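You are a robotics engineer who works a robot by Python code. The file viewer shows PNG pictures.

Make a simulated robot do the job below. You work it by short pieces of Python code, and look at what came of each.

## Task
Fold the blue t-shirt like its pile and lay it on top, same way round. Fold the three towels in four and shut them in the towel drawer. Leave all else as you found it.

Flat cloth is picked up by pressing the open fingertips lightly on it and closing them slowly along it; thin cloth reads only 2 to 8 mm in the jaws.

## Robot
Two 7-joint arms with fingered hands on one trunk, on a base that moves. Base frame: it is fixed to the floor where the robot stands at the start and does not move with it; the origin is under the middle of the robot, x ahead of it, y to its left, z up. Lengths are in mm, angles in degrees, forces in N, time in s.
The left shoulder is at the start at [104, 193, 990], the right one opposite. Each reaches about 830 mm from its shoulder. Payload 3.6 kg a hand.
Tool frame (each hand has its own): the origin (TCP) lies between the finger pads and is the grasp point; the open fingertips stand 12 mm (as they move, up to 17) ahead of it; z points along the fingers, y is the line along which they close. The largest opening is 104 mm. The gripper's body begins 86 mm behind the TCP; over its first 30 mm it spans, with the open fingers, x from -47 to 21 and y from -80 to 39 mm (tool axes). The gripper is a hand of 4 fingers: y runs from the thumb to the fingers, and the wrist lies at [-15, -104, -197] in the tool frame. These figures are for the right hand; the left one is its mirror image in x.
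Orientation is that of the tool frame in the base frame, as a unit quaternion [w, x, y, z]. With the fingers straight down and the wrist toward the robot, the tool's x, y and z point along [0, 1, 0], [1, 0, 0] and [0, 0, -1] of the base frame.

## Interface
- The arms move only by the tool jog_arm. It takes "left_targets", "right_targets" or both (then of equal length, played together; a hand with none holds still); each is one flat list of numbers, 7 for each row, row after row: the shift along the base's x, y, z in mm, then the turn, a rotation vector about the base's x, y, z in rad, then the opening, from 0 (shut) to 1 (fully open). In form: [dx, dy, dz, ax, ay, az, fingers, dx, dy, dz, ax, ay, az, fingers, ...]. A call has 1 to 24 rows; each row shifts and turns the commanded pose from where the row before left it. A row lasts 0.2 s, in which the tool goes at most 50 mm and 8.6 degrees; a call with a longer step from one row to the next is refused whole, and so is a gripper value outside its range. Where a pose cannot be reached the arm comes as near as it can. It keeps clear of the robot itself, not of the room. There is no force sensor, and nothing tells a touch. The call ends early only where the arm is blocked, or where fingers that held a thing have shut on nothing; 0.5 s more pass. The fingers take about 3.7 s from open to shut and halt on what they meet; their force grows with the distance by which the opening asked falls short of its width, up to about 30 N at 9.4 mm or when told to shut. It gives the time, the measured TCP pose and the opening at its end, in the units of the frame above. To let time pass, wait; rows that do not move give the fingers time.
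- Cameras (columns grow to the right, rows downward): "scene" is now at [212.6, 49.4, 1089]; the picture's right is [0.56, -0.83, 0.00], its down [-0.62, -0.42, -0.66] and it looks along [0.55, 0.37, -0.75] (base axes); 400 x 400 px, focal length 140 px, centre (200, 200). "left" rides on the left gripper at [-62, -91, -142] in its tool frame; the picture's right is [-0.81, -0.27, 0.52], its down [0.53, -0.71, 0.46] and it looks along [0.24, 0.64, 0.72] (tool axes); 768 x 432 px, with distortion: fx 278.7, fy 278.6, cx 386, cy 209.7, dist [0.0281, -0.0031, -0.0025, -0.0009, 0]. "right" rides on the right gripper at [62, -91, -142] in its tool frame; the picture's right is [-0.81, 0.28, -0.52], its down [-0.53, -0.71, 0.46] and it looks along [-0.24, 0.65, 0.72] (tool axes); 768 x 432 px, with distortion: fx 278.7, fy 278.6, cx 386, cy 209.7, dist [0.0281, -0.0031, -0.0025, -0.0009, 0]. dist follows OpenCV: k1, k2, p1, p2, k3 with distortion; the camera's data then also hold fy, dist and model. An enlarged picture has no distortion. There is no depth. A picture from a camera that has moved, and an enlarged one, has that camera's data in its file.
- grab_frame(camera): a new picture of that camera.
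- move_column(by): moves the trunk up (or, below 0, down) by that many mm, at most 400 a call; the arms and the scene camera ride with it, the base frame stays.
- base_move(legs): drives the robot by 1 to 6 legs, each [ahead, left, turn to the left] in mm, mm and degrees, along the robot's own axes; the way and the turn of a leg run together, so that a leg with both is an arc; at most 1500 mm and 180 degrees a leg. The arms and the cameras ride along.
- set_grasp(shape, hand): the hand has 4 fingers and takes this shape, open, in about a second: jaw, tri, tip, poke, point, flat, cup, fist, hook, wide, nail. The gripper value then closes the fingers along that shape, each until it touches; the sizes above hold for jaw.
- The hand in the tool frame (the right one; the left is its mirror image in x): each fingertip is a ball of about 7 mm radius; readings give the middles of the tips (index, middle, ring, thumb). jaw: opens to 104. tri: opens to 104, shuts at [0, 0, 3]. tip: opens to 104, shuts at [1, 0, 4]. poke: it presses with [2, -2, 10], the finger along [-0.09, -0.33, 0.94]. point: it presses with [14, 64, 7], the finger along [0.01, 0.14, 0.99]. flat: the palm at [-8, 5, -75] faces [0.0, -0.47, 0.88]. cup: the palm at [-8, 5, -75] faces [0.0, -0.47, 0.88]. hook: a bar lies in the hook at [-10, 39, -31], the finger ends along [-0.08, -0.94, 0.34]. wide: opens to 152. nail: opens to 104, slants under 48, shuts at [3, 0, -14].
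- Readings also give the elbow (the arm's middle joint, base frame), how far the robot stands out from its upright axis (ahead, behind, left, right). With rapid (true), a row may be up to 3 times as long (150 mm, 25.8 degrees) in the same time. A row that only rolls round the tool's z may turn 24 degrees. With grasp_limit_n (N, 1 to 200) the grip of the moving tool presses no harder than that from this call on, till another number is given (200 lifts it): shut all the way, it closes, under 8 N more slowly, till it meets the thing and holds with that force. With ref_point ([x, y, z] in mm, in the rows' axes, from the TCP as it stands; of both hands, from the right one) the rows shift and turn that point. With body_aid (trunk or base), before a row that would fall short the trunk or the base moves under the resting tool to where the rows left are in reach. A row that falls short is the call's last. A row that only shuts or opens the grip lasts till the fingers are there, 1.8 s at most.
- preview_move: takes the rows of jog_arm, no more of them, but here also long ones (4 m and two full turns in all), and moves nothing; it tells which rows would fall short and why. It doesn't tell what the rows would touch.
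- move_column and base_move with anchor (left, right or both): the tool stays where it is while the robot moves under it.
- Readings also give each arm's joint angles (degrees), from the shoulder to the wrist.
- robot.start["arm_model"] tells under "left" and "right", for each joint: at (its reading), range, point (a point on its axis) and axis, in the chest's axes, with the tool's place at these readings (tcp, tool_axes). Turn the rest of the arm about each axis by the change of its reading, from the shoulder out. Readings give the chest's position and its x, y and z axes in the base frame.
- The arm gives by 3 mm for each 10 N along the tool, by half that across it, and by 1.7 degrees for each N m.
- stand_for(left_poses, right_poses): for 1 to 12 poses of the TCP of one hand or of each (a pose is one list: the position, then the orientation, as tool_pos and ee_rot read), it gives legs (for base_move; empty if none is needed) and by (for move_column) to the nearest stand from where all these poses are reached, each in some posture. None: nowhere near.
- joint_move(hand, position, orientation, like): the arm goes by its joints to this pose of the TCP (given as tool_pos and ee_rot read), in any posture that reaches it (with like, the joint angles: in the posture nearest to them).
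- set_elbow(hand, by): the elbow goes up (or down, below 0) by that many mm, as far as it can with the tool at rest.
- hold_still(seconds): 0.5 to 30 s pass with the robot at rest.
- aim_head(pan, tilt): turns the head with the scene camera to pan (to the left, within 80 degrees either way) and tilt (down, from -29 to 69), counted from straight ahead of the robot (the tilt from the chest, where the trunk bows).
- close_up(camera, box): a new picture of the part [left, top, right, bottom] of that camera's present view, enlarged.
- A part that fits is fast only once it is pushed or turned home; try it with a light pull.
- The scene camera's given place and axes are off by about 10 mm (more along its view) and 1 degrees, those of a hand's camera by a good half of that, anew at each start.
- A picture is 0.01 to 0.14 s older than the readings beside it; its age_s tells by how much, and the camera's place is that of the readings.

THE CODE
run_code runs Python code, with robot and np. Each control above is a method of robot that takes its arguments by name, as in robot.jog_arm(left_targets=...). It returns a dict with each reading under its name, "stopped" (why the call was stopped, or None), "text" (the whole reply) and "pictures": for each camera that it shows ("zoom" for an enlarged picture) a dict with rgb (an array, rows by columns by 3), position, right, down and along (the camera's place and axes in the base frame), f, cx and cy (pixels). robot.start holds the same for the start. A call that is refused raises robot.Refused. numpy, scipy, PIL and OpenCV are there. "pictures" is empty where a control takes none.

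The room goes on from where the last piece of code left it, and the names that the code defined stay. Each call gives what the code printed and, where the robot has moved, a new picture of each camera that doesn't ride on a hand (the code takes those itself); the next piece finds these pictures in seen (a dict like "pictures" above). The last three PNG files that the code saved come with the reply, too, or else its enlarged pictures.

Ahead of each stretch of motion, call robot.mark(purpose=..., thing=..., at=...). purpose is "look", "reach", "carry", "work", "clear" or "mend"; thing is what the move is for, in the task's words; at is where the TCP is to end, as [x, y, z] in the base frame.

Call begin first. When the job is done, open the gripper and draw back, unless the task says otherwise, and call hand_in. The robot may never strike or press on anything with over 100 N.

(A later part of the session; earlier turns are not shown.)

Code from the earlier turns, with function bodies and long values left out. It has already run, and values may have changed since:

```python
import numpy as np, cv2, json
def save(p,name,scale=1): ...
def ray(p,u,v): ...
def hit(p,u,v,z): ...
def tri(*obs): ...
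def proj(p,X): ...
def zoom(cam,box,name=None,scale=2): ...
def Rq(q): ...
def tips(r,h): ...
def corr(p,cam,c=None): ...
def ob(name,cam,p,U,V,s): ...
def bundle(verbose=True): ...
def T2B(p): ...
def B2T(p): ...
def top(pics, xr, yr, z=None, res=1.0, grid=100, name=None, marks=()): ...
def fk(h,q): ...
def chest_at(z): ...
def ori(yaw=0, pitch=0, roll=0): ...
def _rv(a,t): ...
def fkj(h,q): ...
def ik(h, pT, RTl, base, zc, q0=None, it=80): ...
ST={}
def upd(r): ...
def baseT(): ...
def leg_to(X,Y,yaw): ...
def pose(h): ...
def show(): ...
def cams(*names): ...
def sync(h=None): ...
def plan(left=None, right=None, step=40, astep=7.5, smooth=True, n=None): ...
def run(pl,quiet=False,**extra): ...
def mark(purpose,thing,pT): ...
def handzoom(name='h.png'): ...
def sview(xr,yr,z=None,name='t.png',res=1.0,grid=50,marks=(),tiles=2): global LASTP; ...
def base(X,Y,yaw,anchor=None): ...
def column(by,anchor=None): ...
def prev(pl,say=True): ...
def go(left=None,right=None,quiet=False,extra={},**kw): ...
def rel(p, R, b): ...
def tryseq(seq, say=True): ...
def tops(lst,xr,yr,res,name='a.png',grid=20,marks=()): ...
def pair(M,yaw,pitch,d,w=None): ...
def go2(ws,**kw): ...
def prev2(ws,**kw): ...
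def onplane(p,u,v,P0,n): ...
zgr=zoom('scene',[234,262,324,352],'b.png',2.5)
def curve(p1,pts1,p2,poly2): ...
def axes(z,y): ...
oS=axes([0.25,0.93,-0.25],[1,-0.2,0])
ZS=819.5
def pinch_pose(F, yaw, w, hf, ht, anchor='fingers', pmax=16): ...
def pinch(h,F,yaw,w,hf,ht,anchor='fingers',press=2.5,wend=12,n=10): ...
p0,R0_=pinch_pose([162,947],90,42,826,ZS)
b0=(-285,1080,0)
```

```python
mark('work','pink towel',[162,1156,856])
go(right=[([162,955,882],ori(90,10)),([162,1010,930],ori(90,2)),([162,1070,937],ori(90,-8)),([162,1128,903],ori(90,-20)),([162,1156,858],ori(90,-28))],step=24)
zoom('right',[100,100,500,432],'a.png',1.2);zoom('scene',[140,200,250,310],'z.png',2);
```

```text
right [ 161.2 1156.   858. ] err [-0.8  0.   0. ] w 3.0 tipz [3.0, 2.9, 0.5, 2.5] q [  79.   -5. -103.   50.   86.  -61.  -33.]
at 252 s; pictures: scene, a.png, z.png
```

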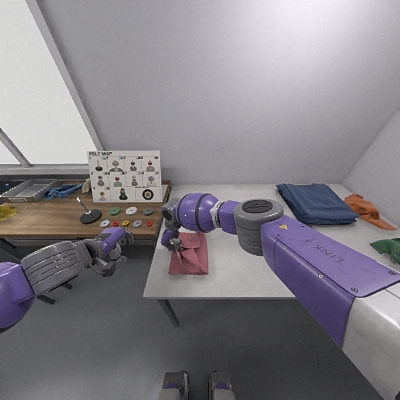

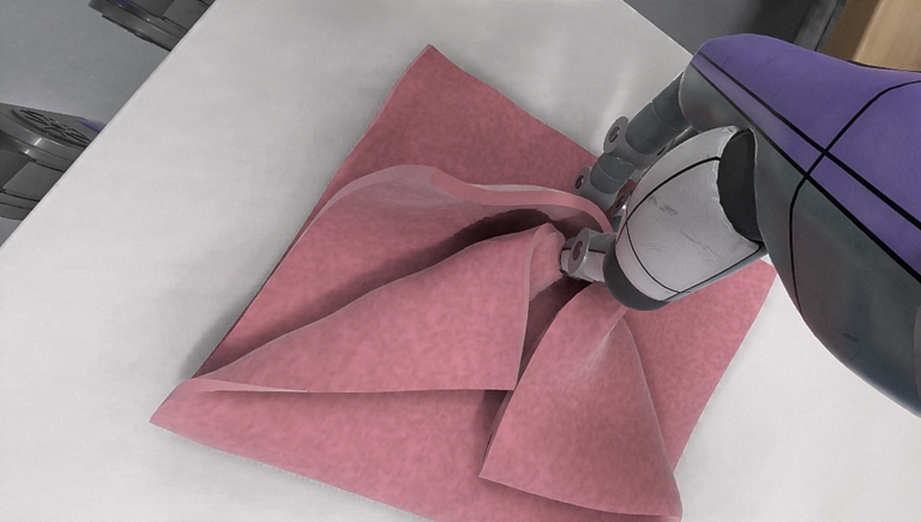

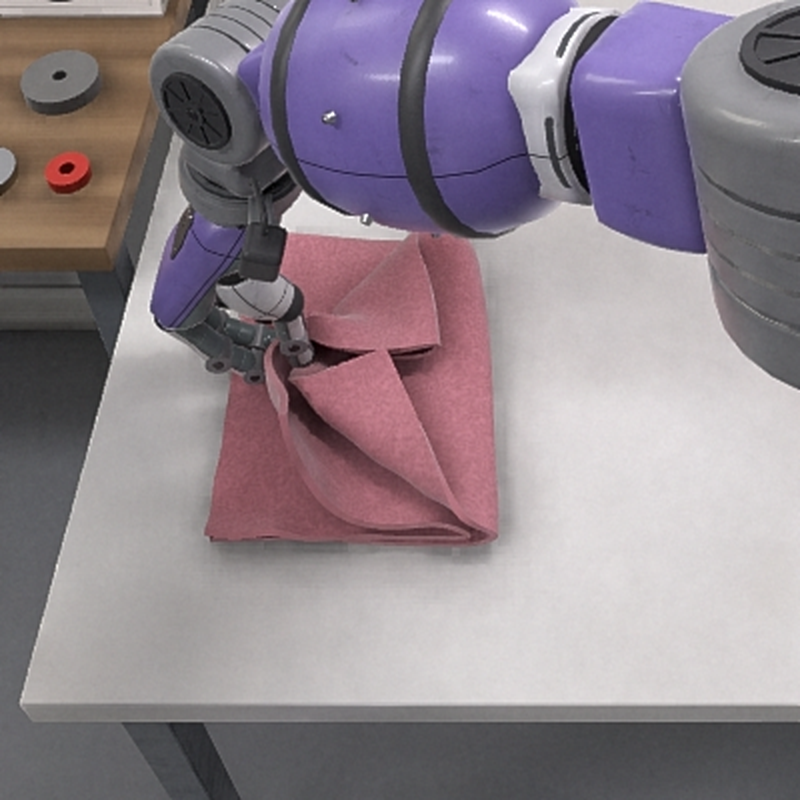

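```python
go(right=[([162,1165,851],ori(90,-30))],n=1,quiet=True)
mark('clear','pink towel',[150,1120,960])
go(right=[([162,1176,854],None,24)],n=4,quiet=True)
go(right=[([162,1190,880],ori(90,-28),26),([165,1150,950],ori(70,-12),26),([170,1040,985],ori(30,0),20)],step=30)
zoom('right',[100,100,500,432],'a.png',1.2);zq=zoom('scene',[150,215,230,295],'z.png',2.5);sview((20,320),(1000,1250),z=840,res=0.4,grid=20,tiles=1);
```

```text
right [ 169.1 1039.8  986. ] err [-0.9 -0.2  1. ] w 19.0 tipz [4.1, 4.0, 0.4, 3.5] q [ 75.  39. -84. 112.  42. -61.  49.]
at 257 s; pictures: scene, a.png, z.png, t.png
```

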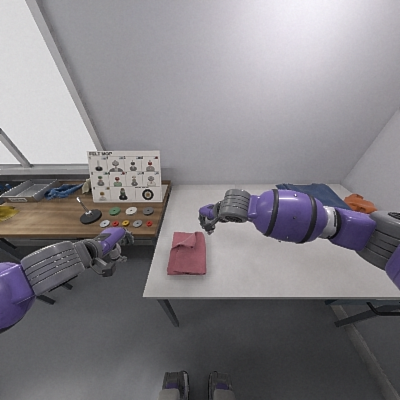

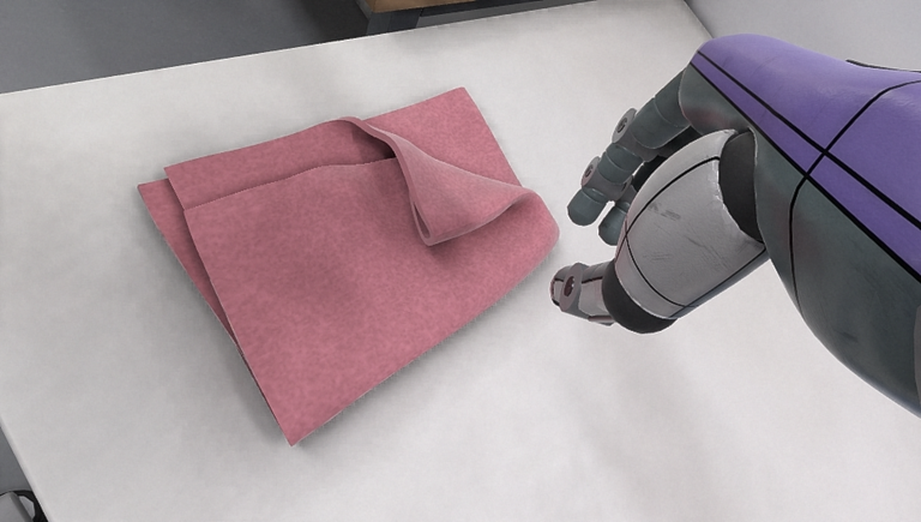

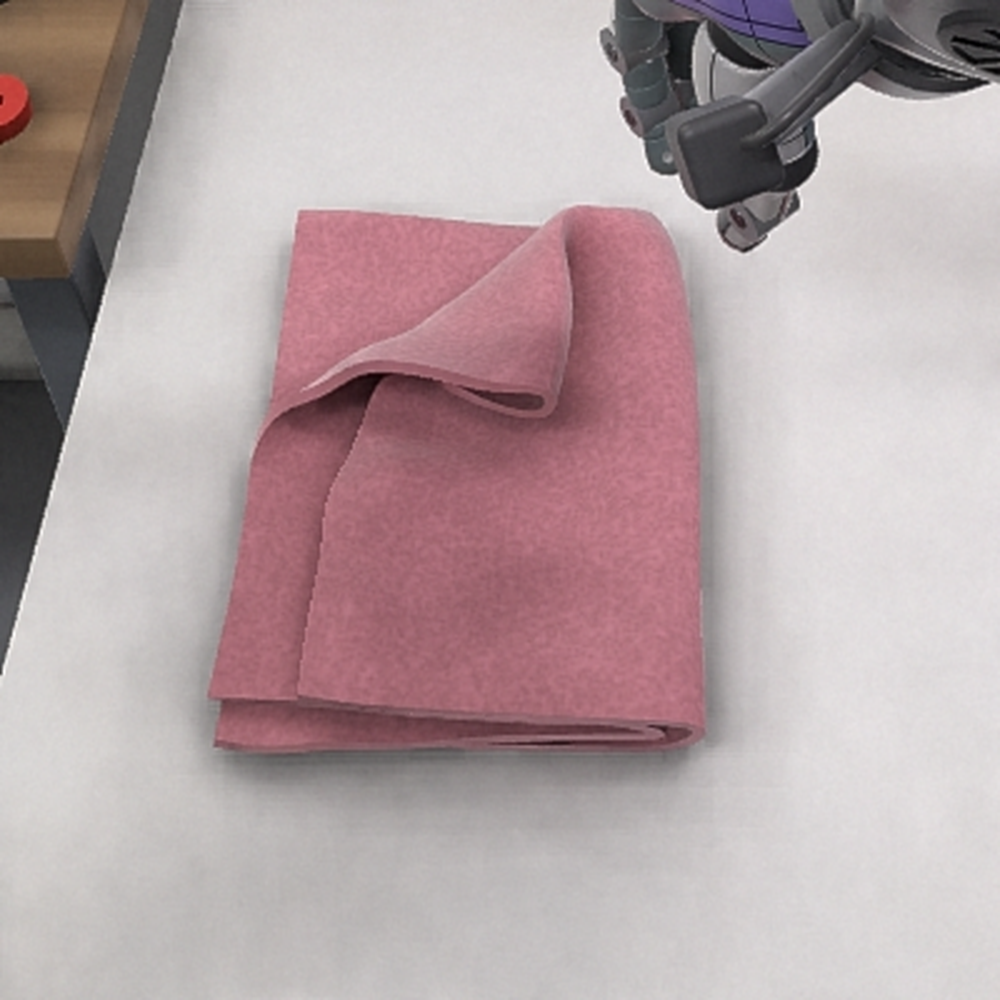

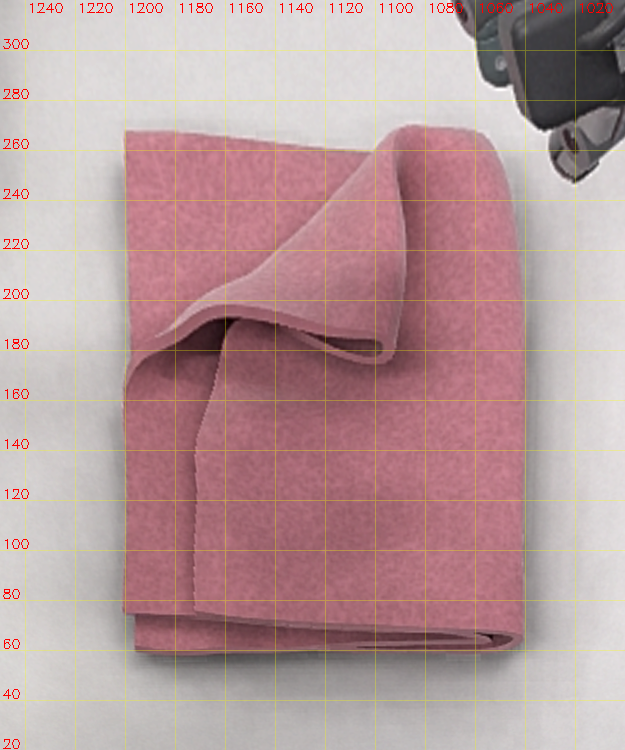

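```python
zr=zoom('right',[100,100,500,432]);c=corr(zq,'scene');Rc=corr(zr,'right')
for n,(a,b) in dict(tip=((545,416),(429,245)),nearO=((298,695),(185,208)),nearI=((208,696),(165,168)),foldN=((700,728),(293,443)),arch=((385,362),(352,118)),loop=((570,208),(530,190))).items():
    X,e=tri((c,a[0]/2.5,a[1]/2.5),(Rc,b[0]/1.2,b[1]/1.2));print(n,B2T(X).round(),e)
```

```text
tip [ 173. 1096.  844.] [0.2, 0.2]
nearO [  76. 1173.  841.] [1.6, 1.6]
nearI [  78. 1203.  834.] [0.6, 0.6]
foldN [  69. 1042.  832.] [0.2, 0.2]
arch [ 132. 1141.  946.] [2.4, 2.4]
loop [ 221. 1087.  902.] [0.1, 0.1]
at 257 s; pictures: 456_zoom.png
```

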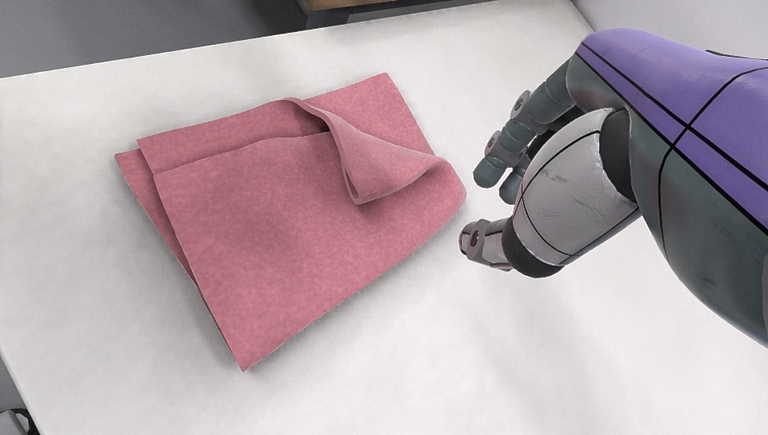

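```python
T_=[126,1116];yw=28
ws=[pinch_pose(T_,yw,w,839,835.5,'thumb',8) for w in(10,40,70,100)]
mark('mend','pink towel',ws[-1][0])
go(right=[(ws[0][0]+[0,-5,40],ws[0][1],10),(ws[0][0],ws[0][1],10)],step=25)
go(right=[(p,R,w) for (p,R),w in zip(ws[1:],(40,70,100))],n=18,smooth=False)
zoom('right',[100,50,500,432],'a.png',1.2);zq=zoom('scene',[150,215,230,295],'z.png',2.5);
```

```text
right [ 135.  1121.7  847.8] err [-1.2  0.3  1.2] w 10.5 tipz [3.6, 3.0, 0.2, 2.2] q [ 56.  25. -89.  98.   6. -54.  67.]
right [ 174.8 1143.   847.9] err [-1.4  0.3  0.4] w 91.5 tipz [3.1, 4.2, 0.5, 2.0] q [ 62.  17. -90.  86.  21. -52.  59.]
at 264 s; pictures: scene, a.png, z.png
```

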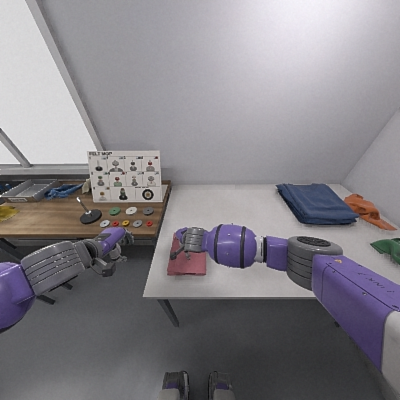

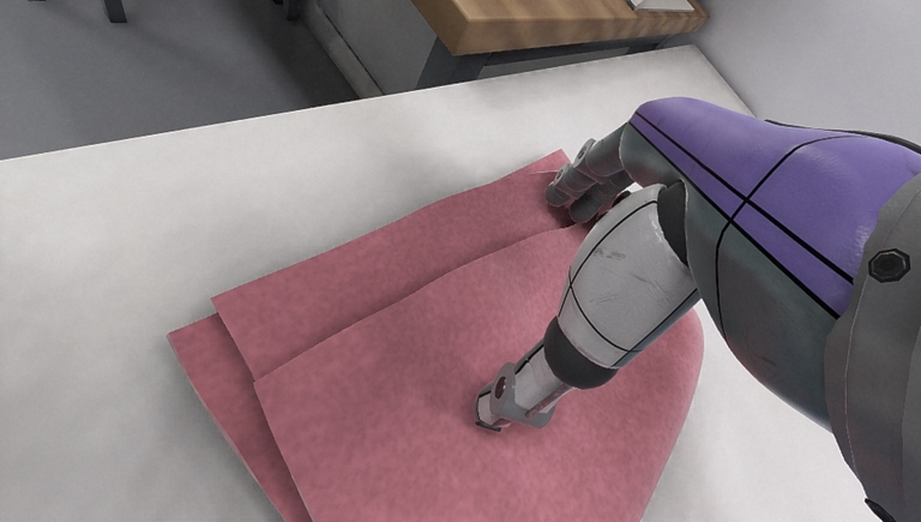

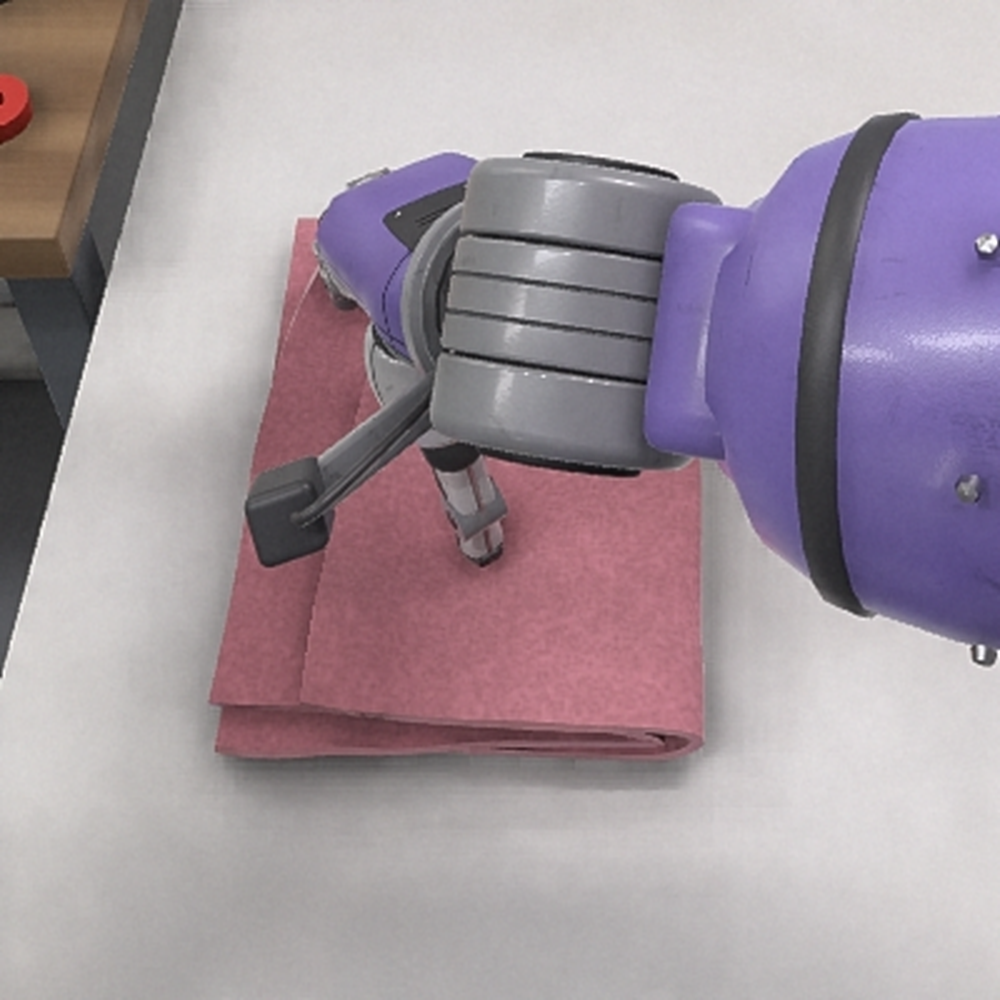

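```python
mark('clear','pink towel',[190,900,1020])
go(right=[([192,1152,862],None,96),([205,1140,920],None,85),([200,1020,1000],ori(15,5),60),([190,900,1020],ori(0,5),44)],step=36)
zq=zoom('scene',[150,215,230,295],'z.png',2.5);sview((20,320),(1000,1250),z=838,res=0.4,grid=20,tiles=1);
```

```text
right [ 188.3  900.2 1020.7] err [-1.7  0.2  0.7] w 43.5 tipz [4.2, 3.6, 0.2, 2.9] q [ 73.  56. -78. 120.  34. -71.  70.]
at 267 s; pictures: scene, z.png, t.png
```

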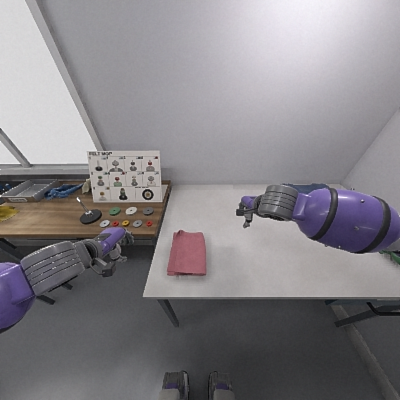

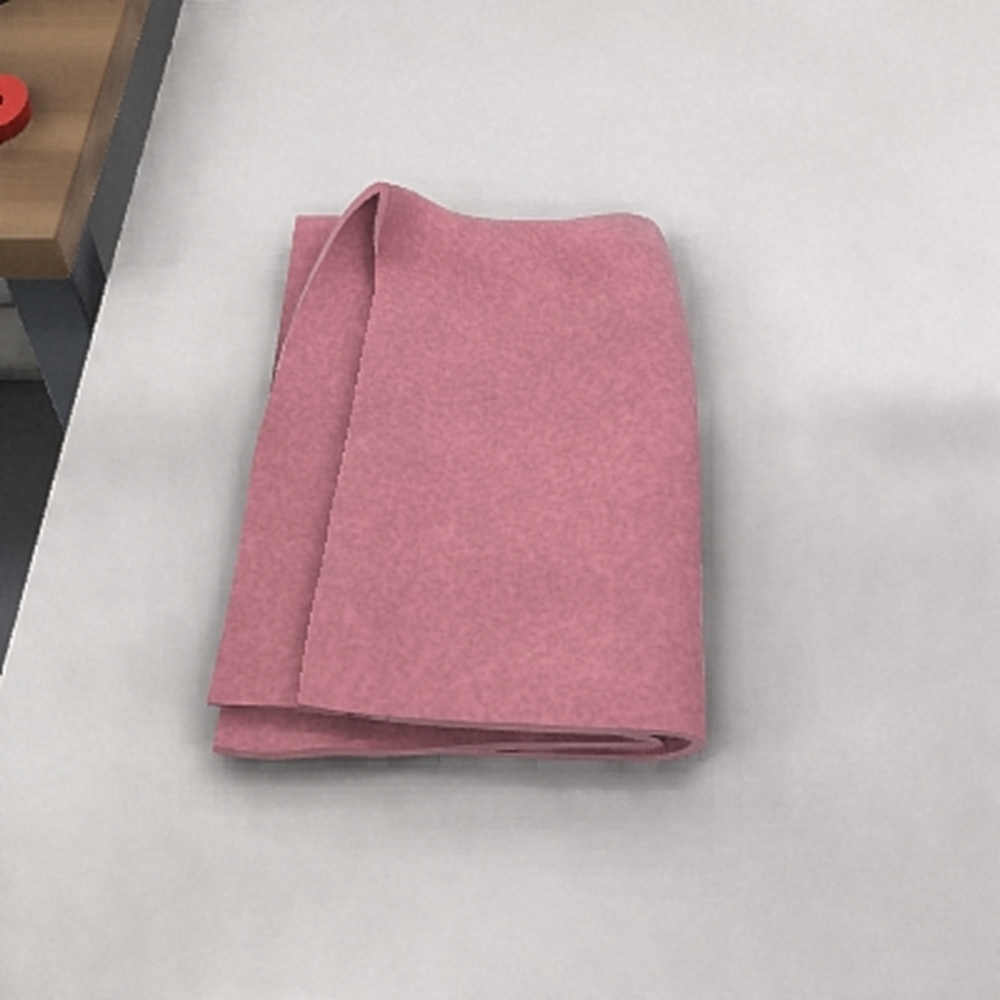

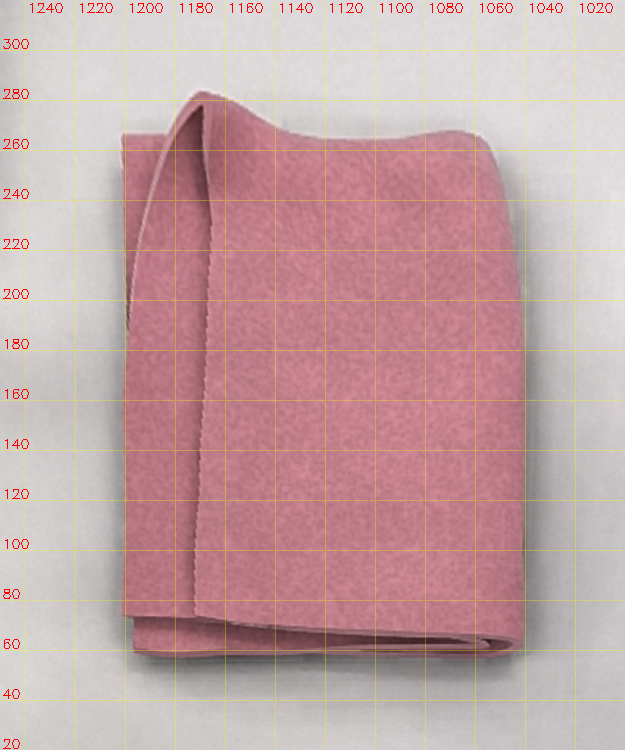

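```python
b0=(-290,620,-45)
pL,RL=rel([30,215,940],ori(-43),b0);pR,RR_=rel([-350,160,960],ori(-40,5),b0)
tryseq([(b0,([30,215,940],ori(-43)),([-350,160,960],ori(-40,5))),(b0,([35,200,830],ori(-43,5)),([-350,160,960],ori(-40,5)))])
mark('reach','green towel',[30,215,940])
pL[2]=1000
go(left=[(pL,RL,40)],right=[(pR,RR_,44)],step=42)
show();print(ST['stands out'])
```

```text
every row is in reach
left [ 226.7 1016.2 1000.9] err [-1.9  0.5  0.9] w 40.2 tipz [4.3, 3.5, 0.0, 2.9] q [ 55.   0. -51.  87.   6. -94.  52.]
right [ -3.2 709.5 960.5] err [-1.2  0.8  0.5] w 44.0 tipz [3.8, 4.3, 0.2, 3.0] q [ 56. 105. -92. 133.   4. -24.  82.]
left [ 226.7 1016.2 1000.9] y [ 1.    0.03 -0.  ] z [-0.    0.01 -1.  ] w 40.2 q [ 55.   0. -51.  87.   6. -94.  52.] el [ -33. 1249. 1100.]
right [ -3.2 709.5 960.5] y [0.99 0.08 0.09] z [ 0.09  0.   -1.  ] w 44.0 q [ 56. 105. -92. 133.   4. -24.  82.] el [-310.  577. 1341.]
base [-2.8390e+02  1.0773e+03 -1.0000e-01] chest z 1307.9 t 269.5
[570.0, 260.0, 260.0, 560.0]
at 269 s; pictures: scene
```

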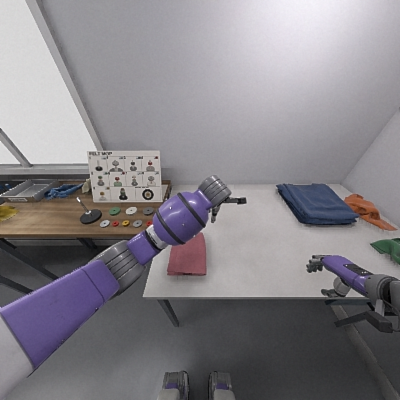

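```python
base(*b0)
L=cams('left')[0];save(L,'b.png',1.5);zl=zoom('left',[330,100,650,380],'a.png',1.5);zq=zoom('scene',[180,170,270,260],'z.png',2.5)
```

```text
left [  20.7  213.2 1001.4] y [ 0.72 -0.69  0.  ] z [ 0.  0. -1.] w 40.2 q [ 55.   0. -51.  88.   6. -94.  52.] el [   4.  563. 1099.]
right [-359.6  161.7  960.6] y [ 0.76 -0.65  0.09] z [ 0.06 -0.06 -1.  ] w 44.0 q [ 56. 105. -92. 133.   4. -25.  82.] el [-669.  288. 1341.]
base [-291.   616.4  -45.6] chest z 1308.0 t 274.0
at 274 s; pictures: scene, b.png, a.png, z.png
```

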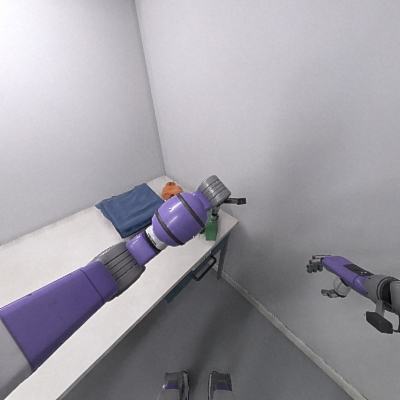

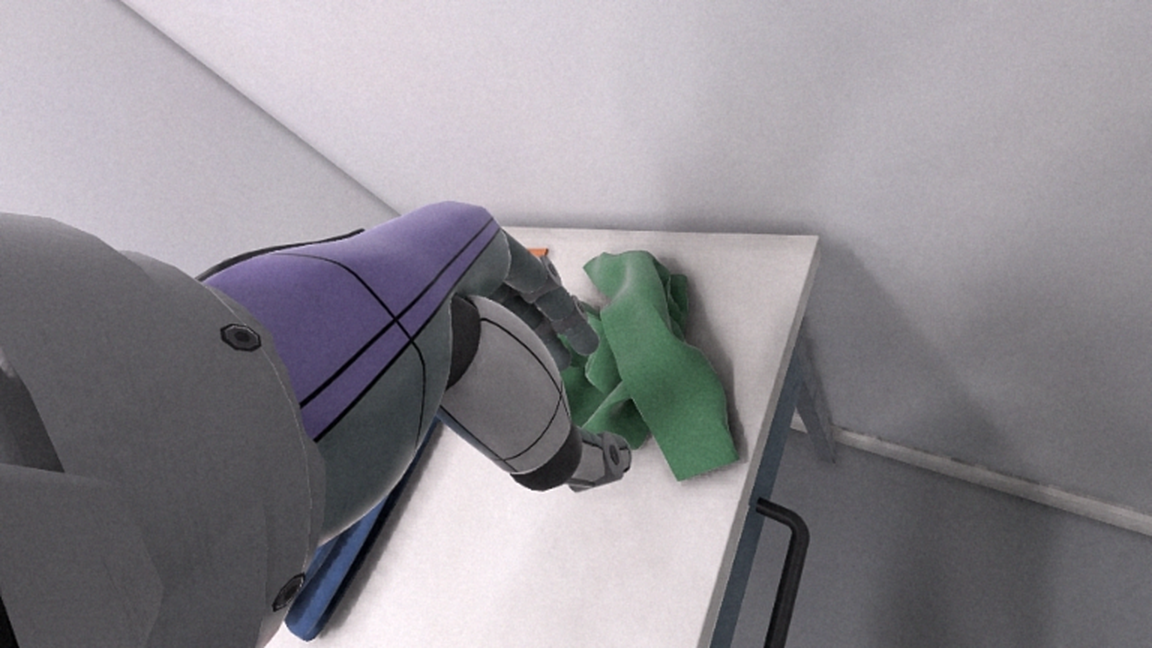

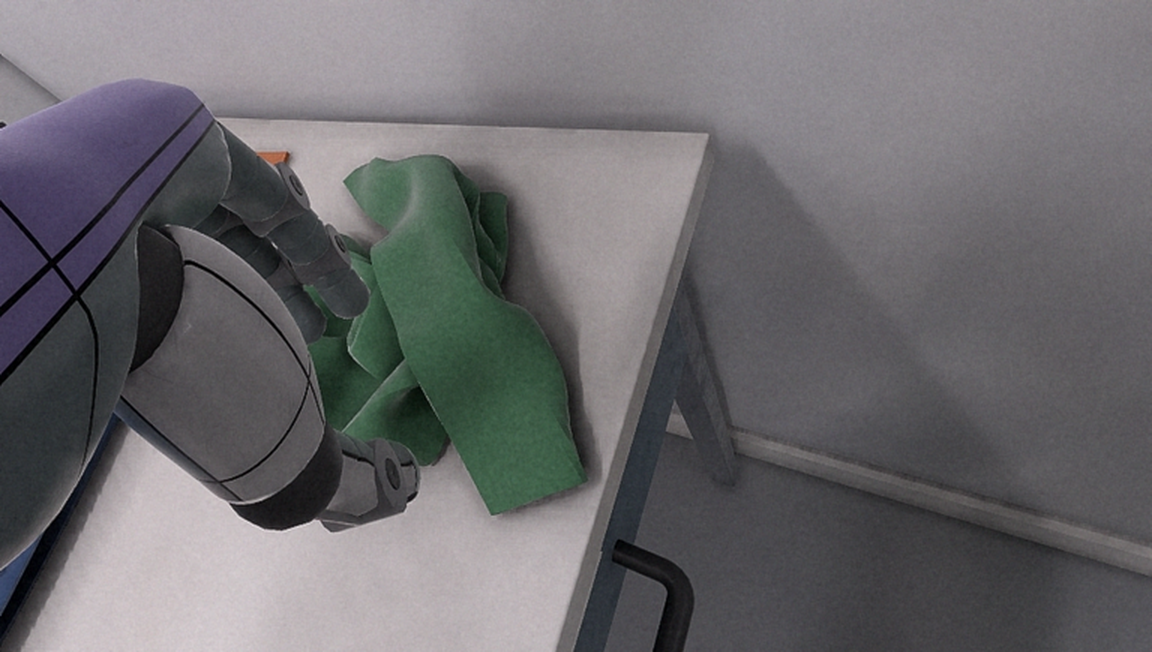

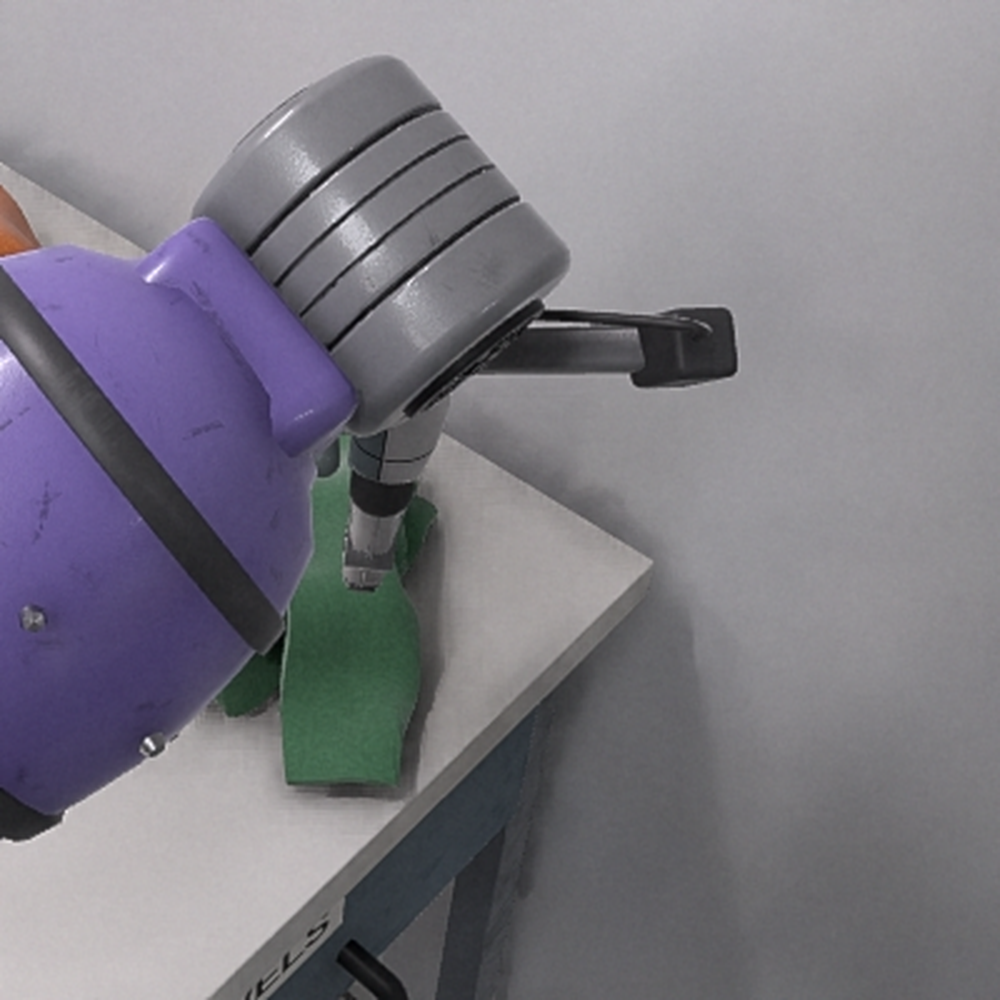

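```python
Pg=B2T(tri((corr(zl,'left'),492/1.5,514/1.5),(corr(zq,'scene'),286/2.5,783/2.5),(corr(zgr,'scene'),279/2.5,772/2.5))[0]);print(Pg)
u=np.array([-0.72,-0.69]);e1=np.array([0.70,-0.71]);F=Pg[:2]+18*u+40*e1
p0,R0_=pinch_pose(F,-45,36,824,820)
mark('reach','green towel',p0)
go(left=[(p0+[-3,3,40],R0_,36),(p0+[0,0,12],R0_,36),(p0-[0,0,3],R0_,36)],step=20)
print(B2T(tips(ST,'left')).round(1))
zoom('left',[270,120,560,380],'a.png',1.2)
pinch('left',F,-45,36,824,820,press=3,wend=10,n=8)
zoom('left',[270,120,560,380],'b.png',1.2);
```

```text
[ 39.64091155 227.39139854 821.5       ]
left [ 36.3 202.5 834.9] err [-0.5 -2.   5.7] w 36.5 tipz [3.7, 3.7, 0.9, 3.4] q [ 46.  -0. -58.  65.  -7. -62.  62.]
[[ 49.8 180.3 834. ]
 [ 62.3 191.1 834.2]
 [ 73.9 203.3 837. ]
 [ 19.4 220.5 828.7]]
left [ 45.5 193.6 833.7] err [-0.2 -1.9  4.5] w 7.0 tipz [4.1, 3.2, 0.4, -0.3] q [ 44.   0. -60.  64. -16. -57.  68.]
at 279 s; pictures: scene, a.png, b.png
```

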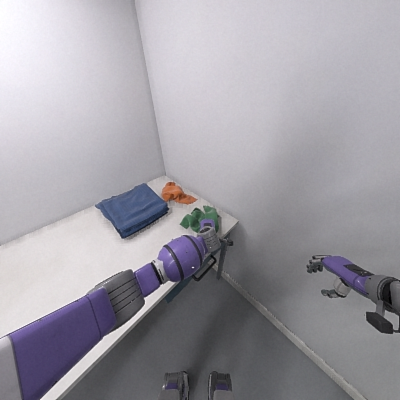

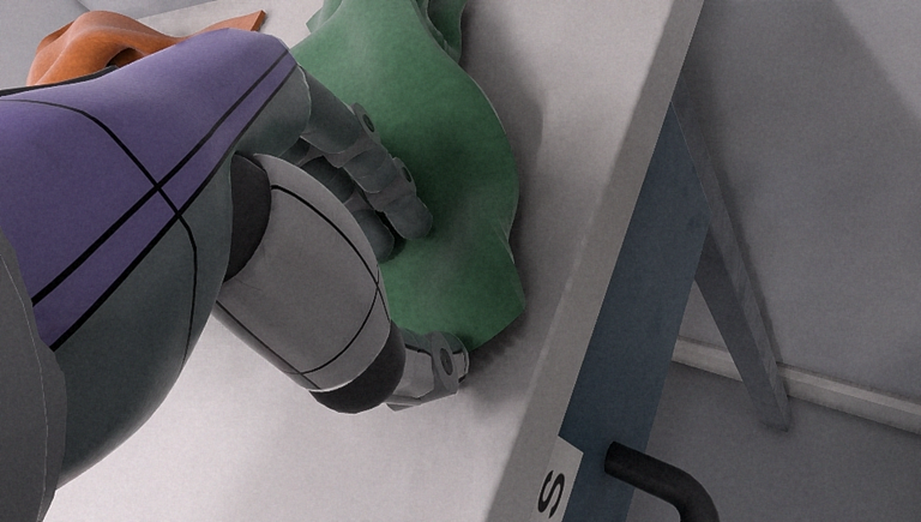

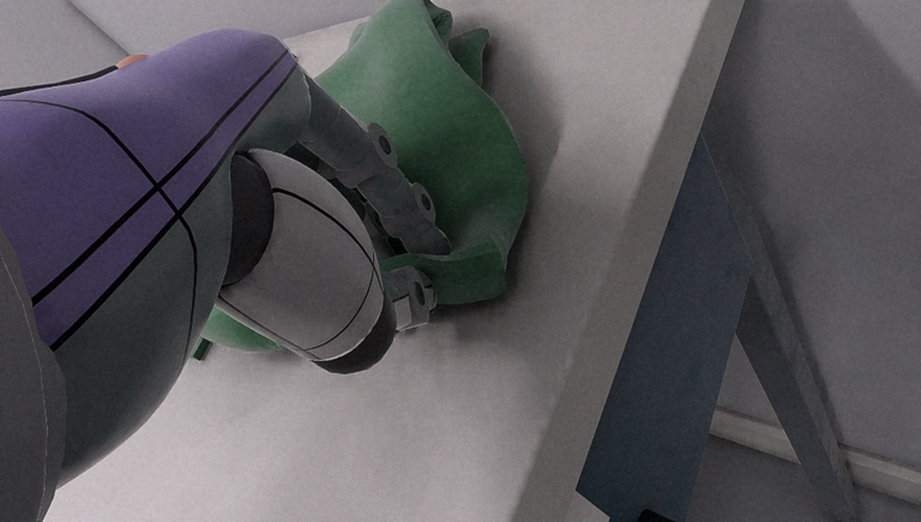

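```python
mark('carry','green towel',[160,350,1400])
go(left=[([55,200,900],ori(-45,16)),([110,265,1120],ori(-45,35)),([160,350,1400],ori(-45,65))],step=42)
zq=zoom('scene',[80,60,280,260],'z.png',2.5);show()
```

```text
left [ 159.7  348.8 1399.8] err [-0.3 -1.2 -0.2] w 2.2 tipz [3.6, 5.2, 0.6, -0.9] q [ 68.  33. -34. 134.  -3. -82.  47.]
left [ 159.7  348.8 1399.8] y [ 0.3  -0.3   0.91] z [ 0.64 -0.64 -0.42] w 2.2 q [ 68.  33. -34. 134.  -3. -82.  47.] el [ 136.  683. 1187.]
right [-360.   160.9  960.3] y [ 0.76 -0.65  0.09] z [ 0.06 -0.06 -1.  ] w 44.0 q [ 56. 105. -93. 133.   4. -25.  82.] el [-670.  287. 1341.]
base [-291.1  616.2  -45.6] chest z 1308.1 t 283.1
at 284 s; pictures: scene, z.png
```

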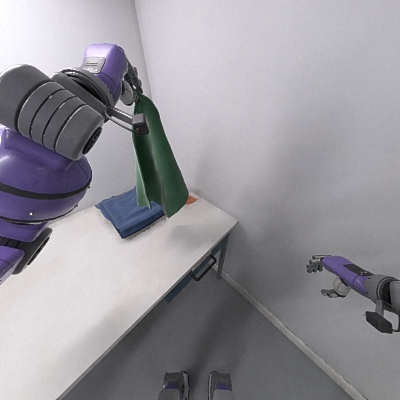

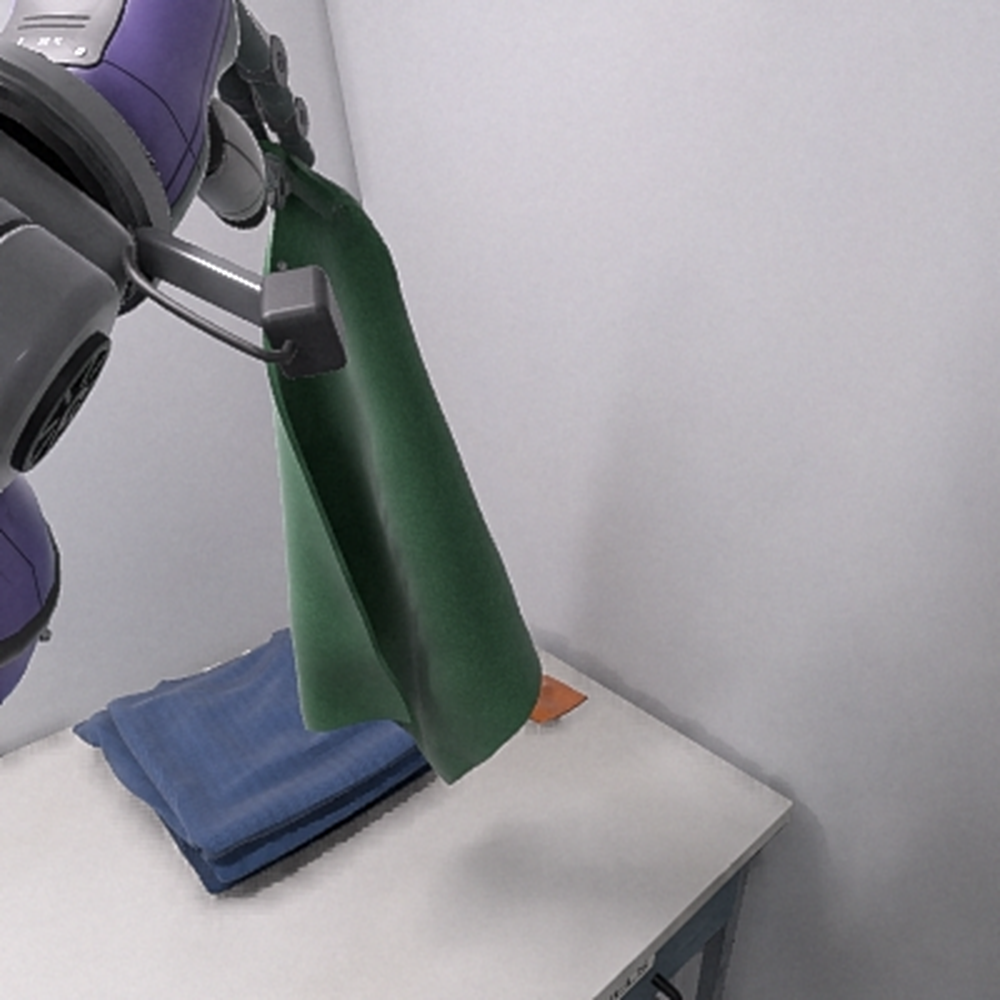

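```python
base(-385,790,0)
A_=pose('left')[0]
mark('reach','green towel',A_+[-10,-235,-310])
go(right=[(A_+[-10,-235,-310],oS,50)],step=35)
show()
S_,R=cams('scene','right');zq=zoom('scene',[100,80,240,250],'z.png',2.5);save(R,'c.png',1.5);zoom('left',[330,180,600,432],'a.png',1.2);
```

```text
left [ 121.8  926.1 1400.4] y [0.42 0.   0.91] z [ 0.91  0.01 -0.42] w 1.5 q [ 68.  34. -34. 134.  -3. -82.  47.] el [-130. 1144. 1187.]
right [-109.   424.   960.7] y [0.99 0.08 0.09] z [ 0.09  0.   -1.  ] w 44.0 q [ 56. 105. -92. 133.   5. -25.  82.] el [-415.  292. 1341.]
base [-3.884e+02  7.945e+02 -1.000e-01] chest z 1308.1 t 290.4
right [ 112.8  690.4 1090.6] err [ 1.  -0.7  0.2] w 49.2 tipz [4.1, 3.8, 0.0, 3.1] q [ 41.  58. -52. 111.  19. -10. 122.]
left [ 123.2  925.2 1400.3] y [0.42 0.   0.91] z [ 0.91  0.01 -0.42] w 1.5 q [ 68.  33. -34. 134.  -3. -82.  47.] el [-130. 1144. 1187.]
right [ 112.8  690.4 1090.6] y [ 0.97 -0.25  0.02] z [ 0.25  0.93 -0.25] w 49.2 q [ 41.  58. -52. 111.  19. -10. 122.] el [-262.  349. 1156.]
base [-3.884e+02  7.945e+02 -1.000e-01] chest z 1308.1 t 293.6
at 296 s; pictures: scene, z.png, c.png, a.png
```

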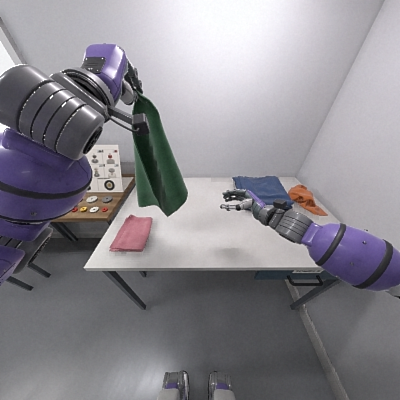

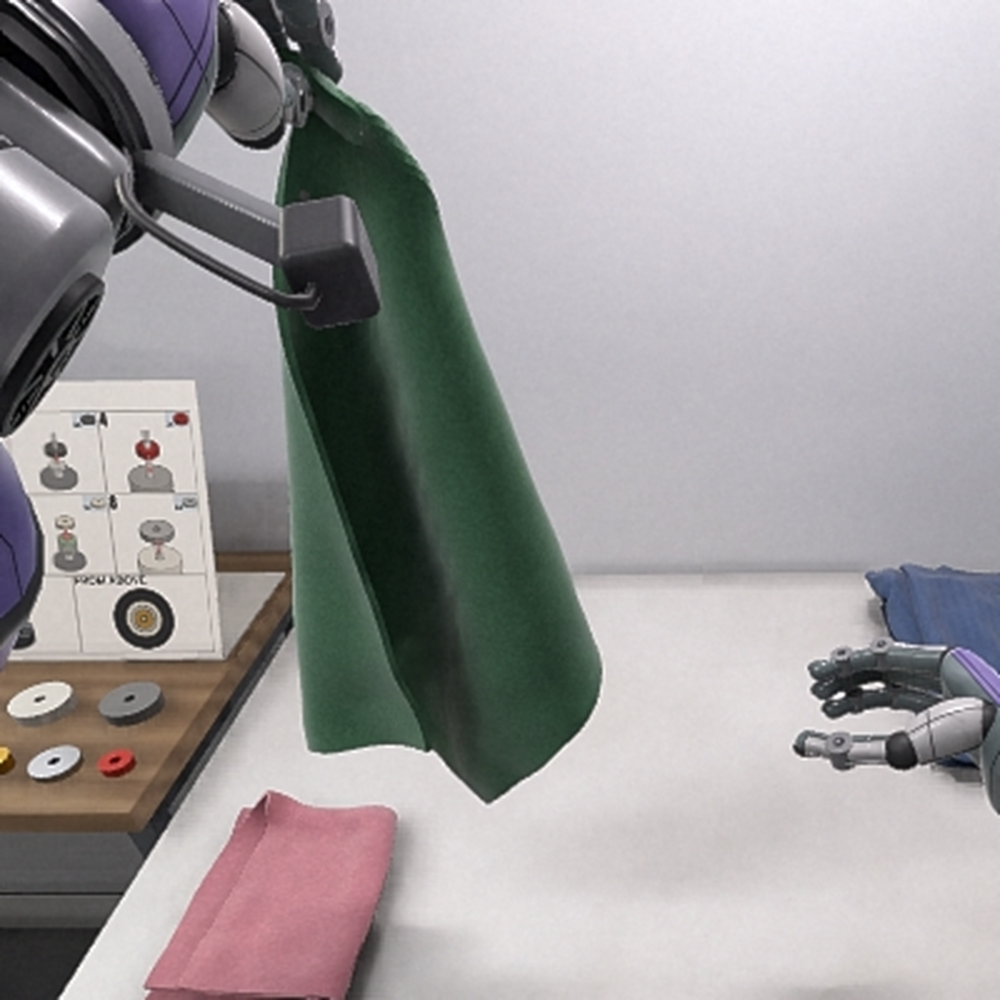

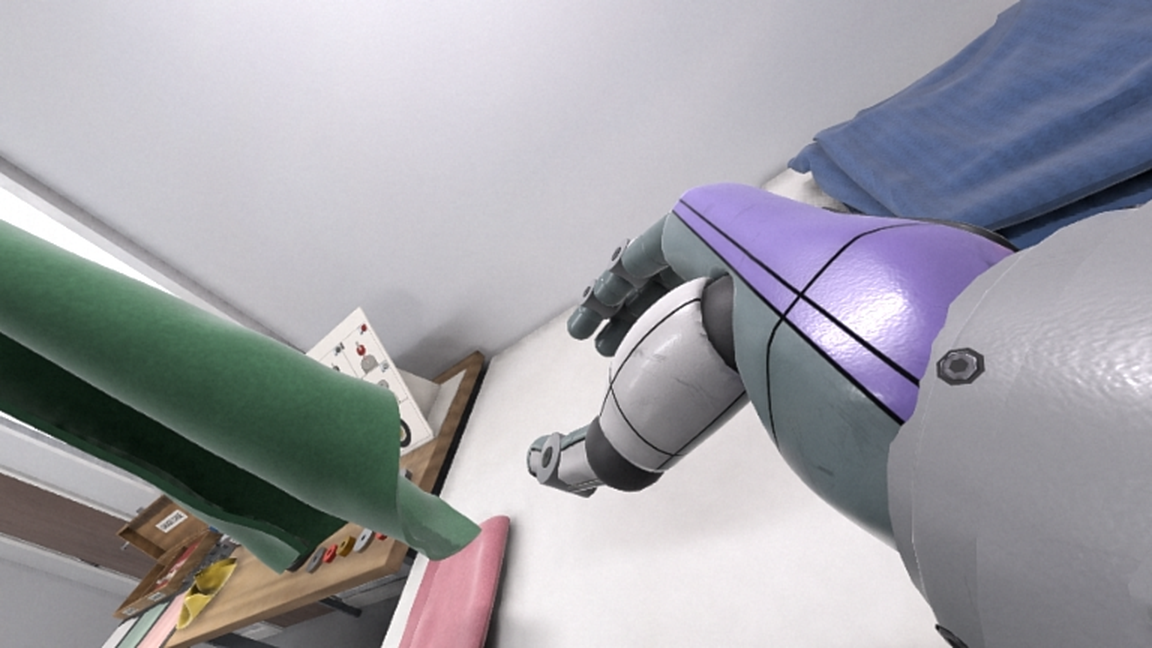

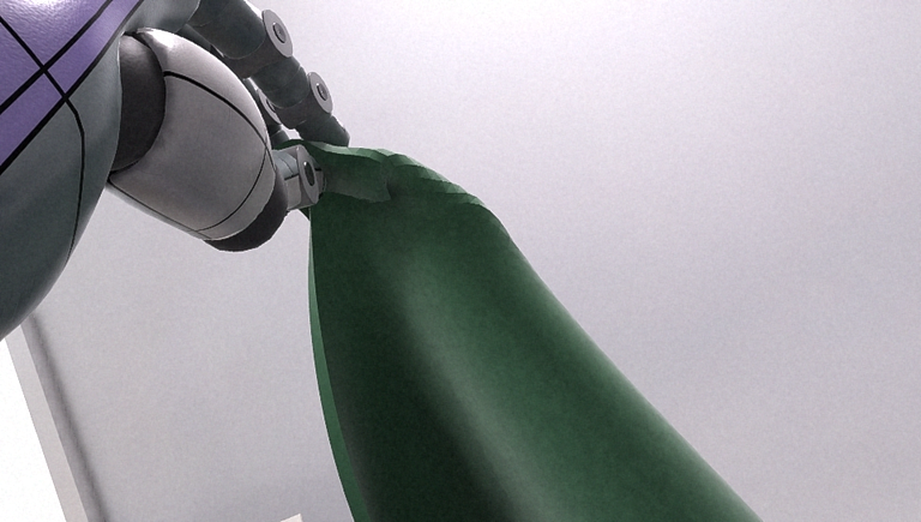

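```python
mark('work','green towel',[130,935,1400])
pl=plan(left=[([130,935,1400],ori(-70,62))],astep=6)
if prev(pl): run(pl)
upd(robot.hold_still(seconds=1.5))
S_,R=cams('scene','right');zq=zoom('scene',[100,80,240,250],'z.png',2.5);save(R,'c.png',1.5);show()
```

```text
12 rows every row is in reach
left [ 131.2  934.2 1400.4] err [ 1.2 -0.8  0.4] w 0.8 tipz [5.2, 4.3, -0.2, -0.2] q [ 72.  44. -23.  85. 129. -56. -46.]
left [ 131.2  934.4 1400.2] y [ 0.16 -0.44  0.88] z [ 0.3  -0.83 -0.47] w 0.8 q [ 72.  44. -23.  85. 129. -56. -46.] el [-155. 1193. 1221.]
right [ 113.1  690.6 1089.9] y [ 0.97 -0.26  0.02] z [ 0.25  0.94 -0.25] w 49.2 q [ 40.  57. -51. 111.  18. -10. 122.] el [-263.  349. 1154.]
base [-3.884e+02  7.945e+02 -1.000e-01] chest z 1308.1 t 301.6
at 303 s; pictures: scene, z.png, c.png
```

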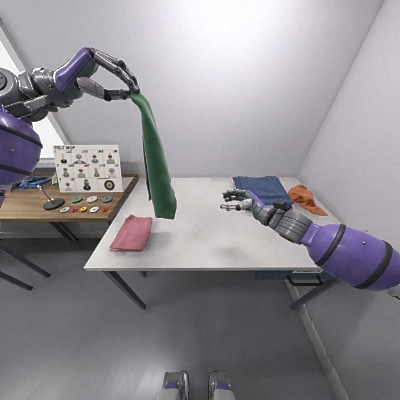

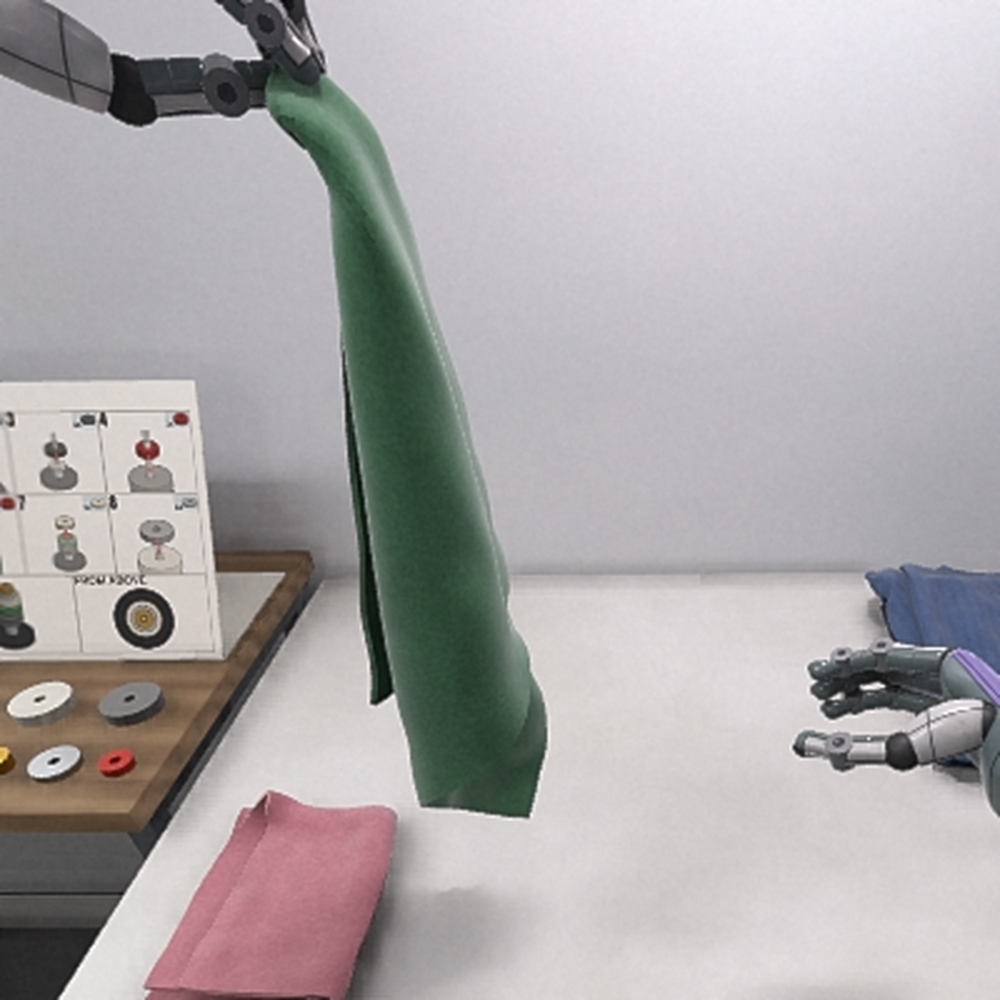

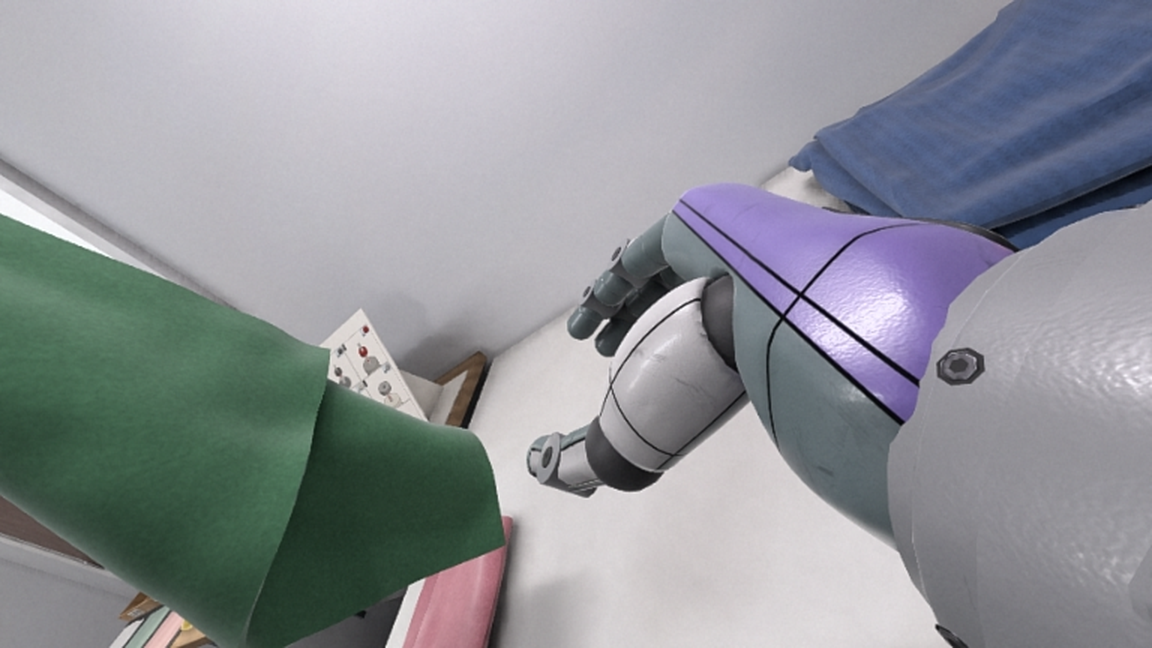

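```python
zq=zoom('scene',[140,170,195,225],'z.png',2.5);zr=zoom('right',[0,150,360,432],'b.png',1.5)
```

```text
at 307 s; pictures: z.png, b.png
```

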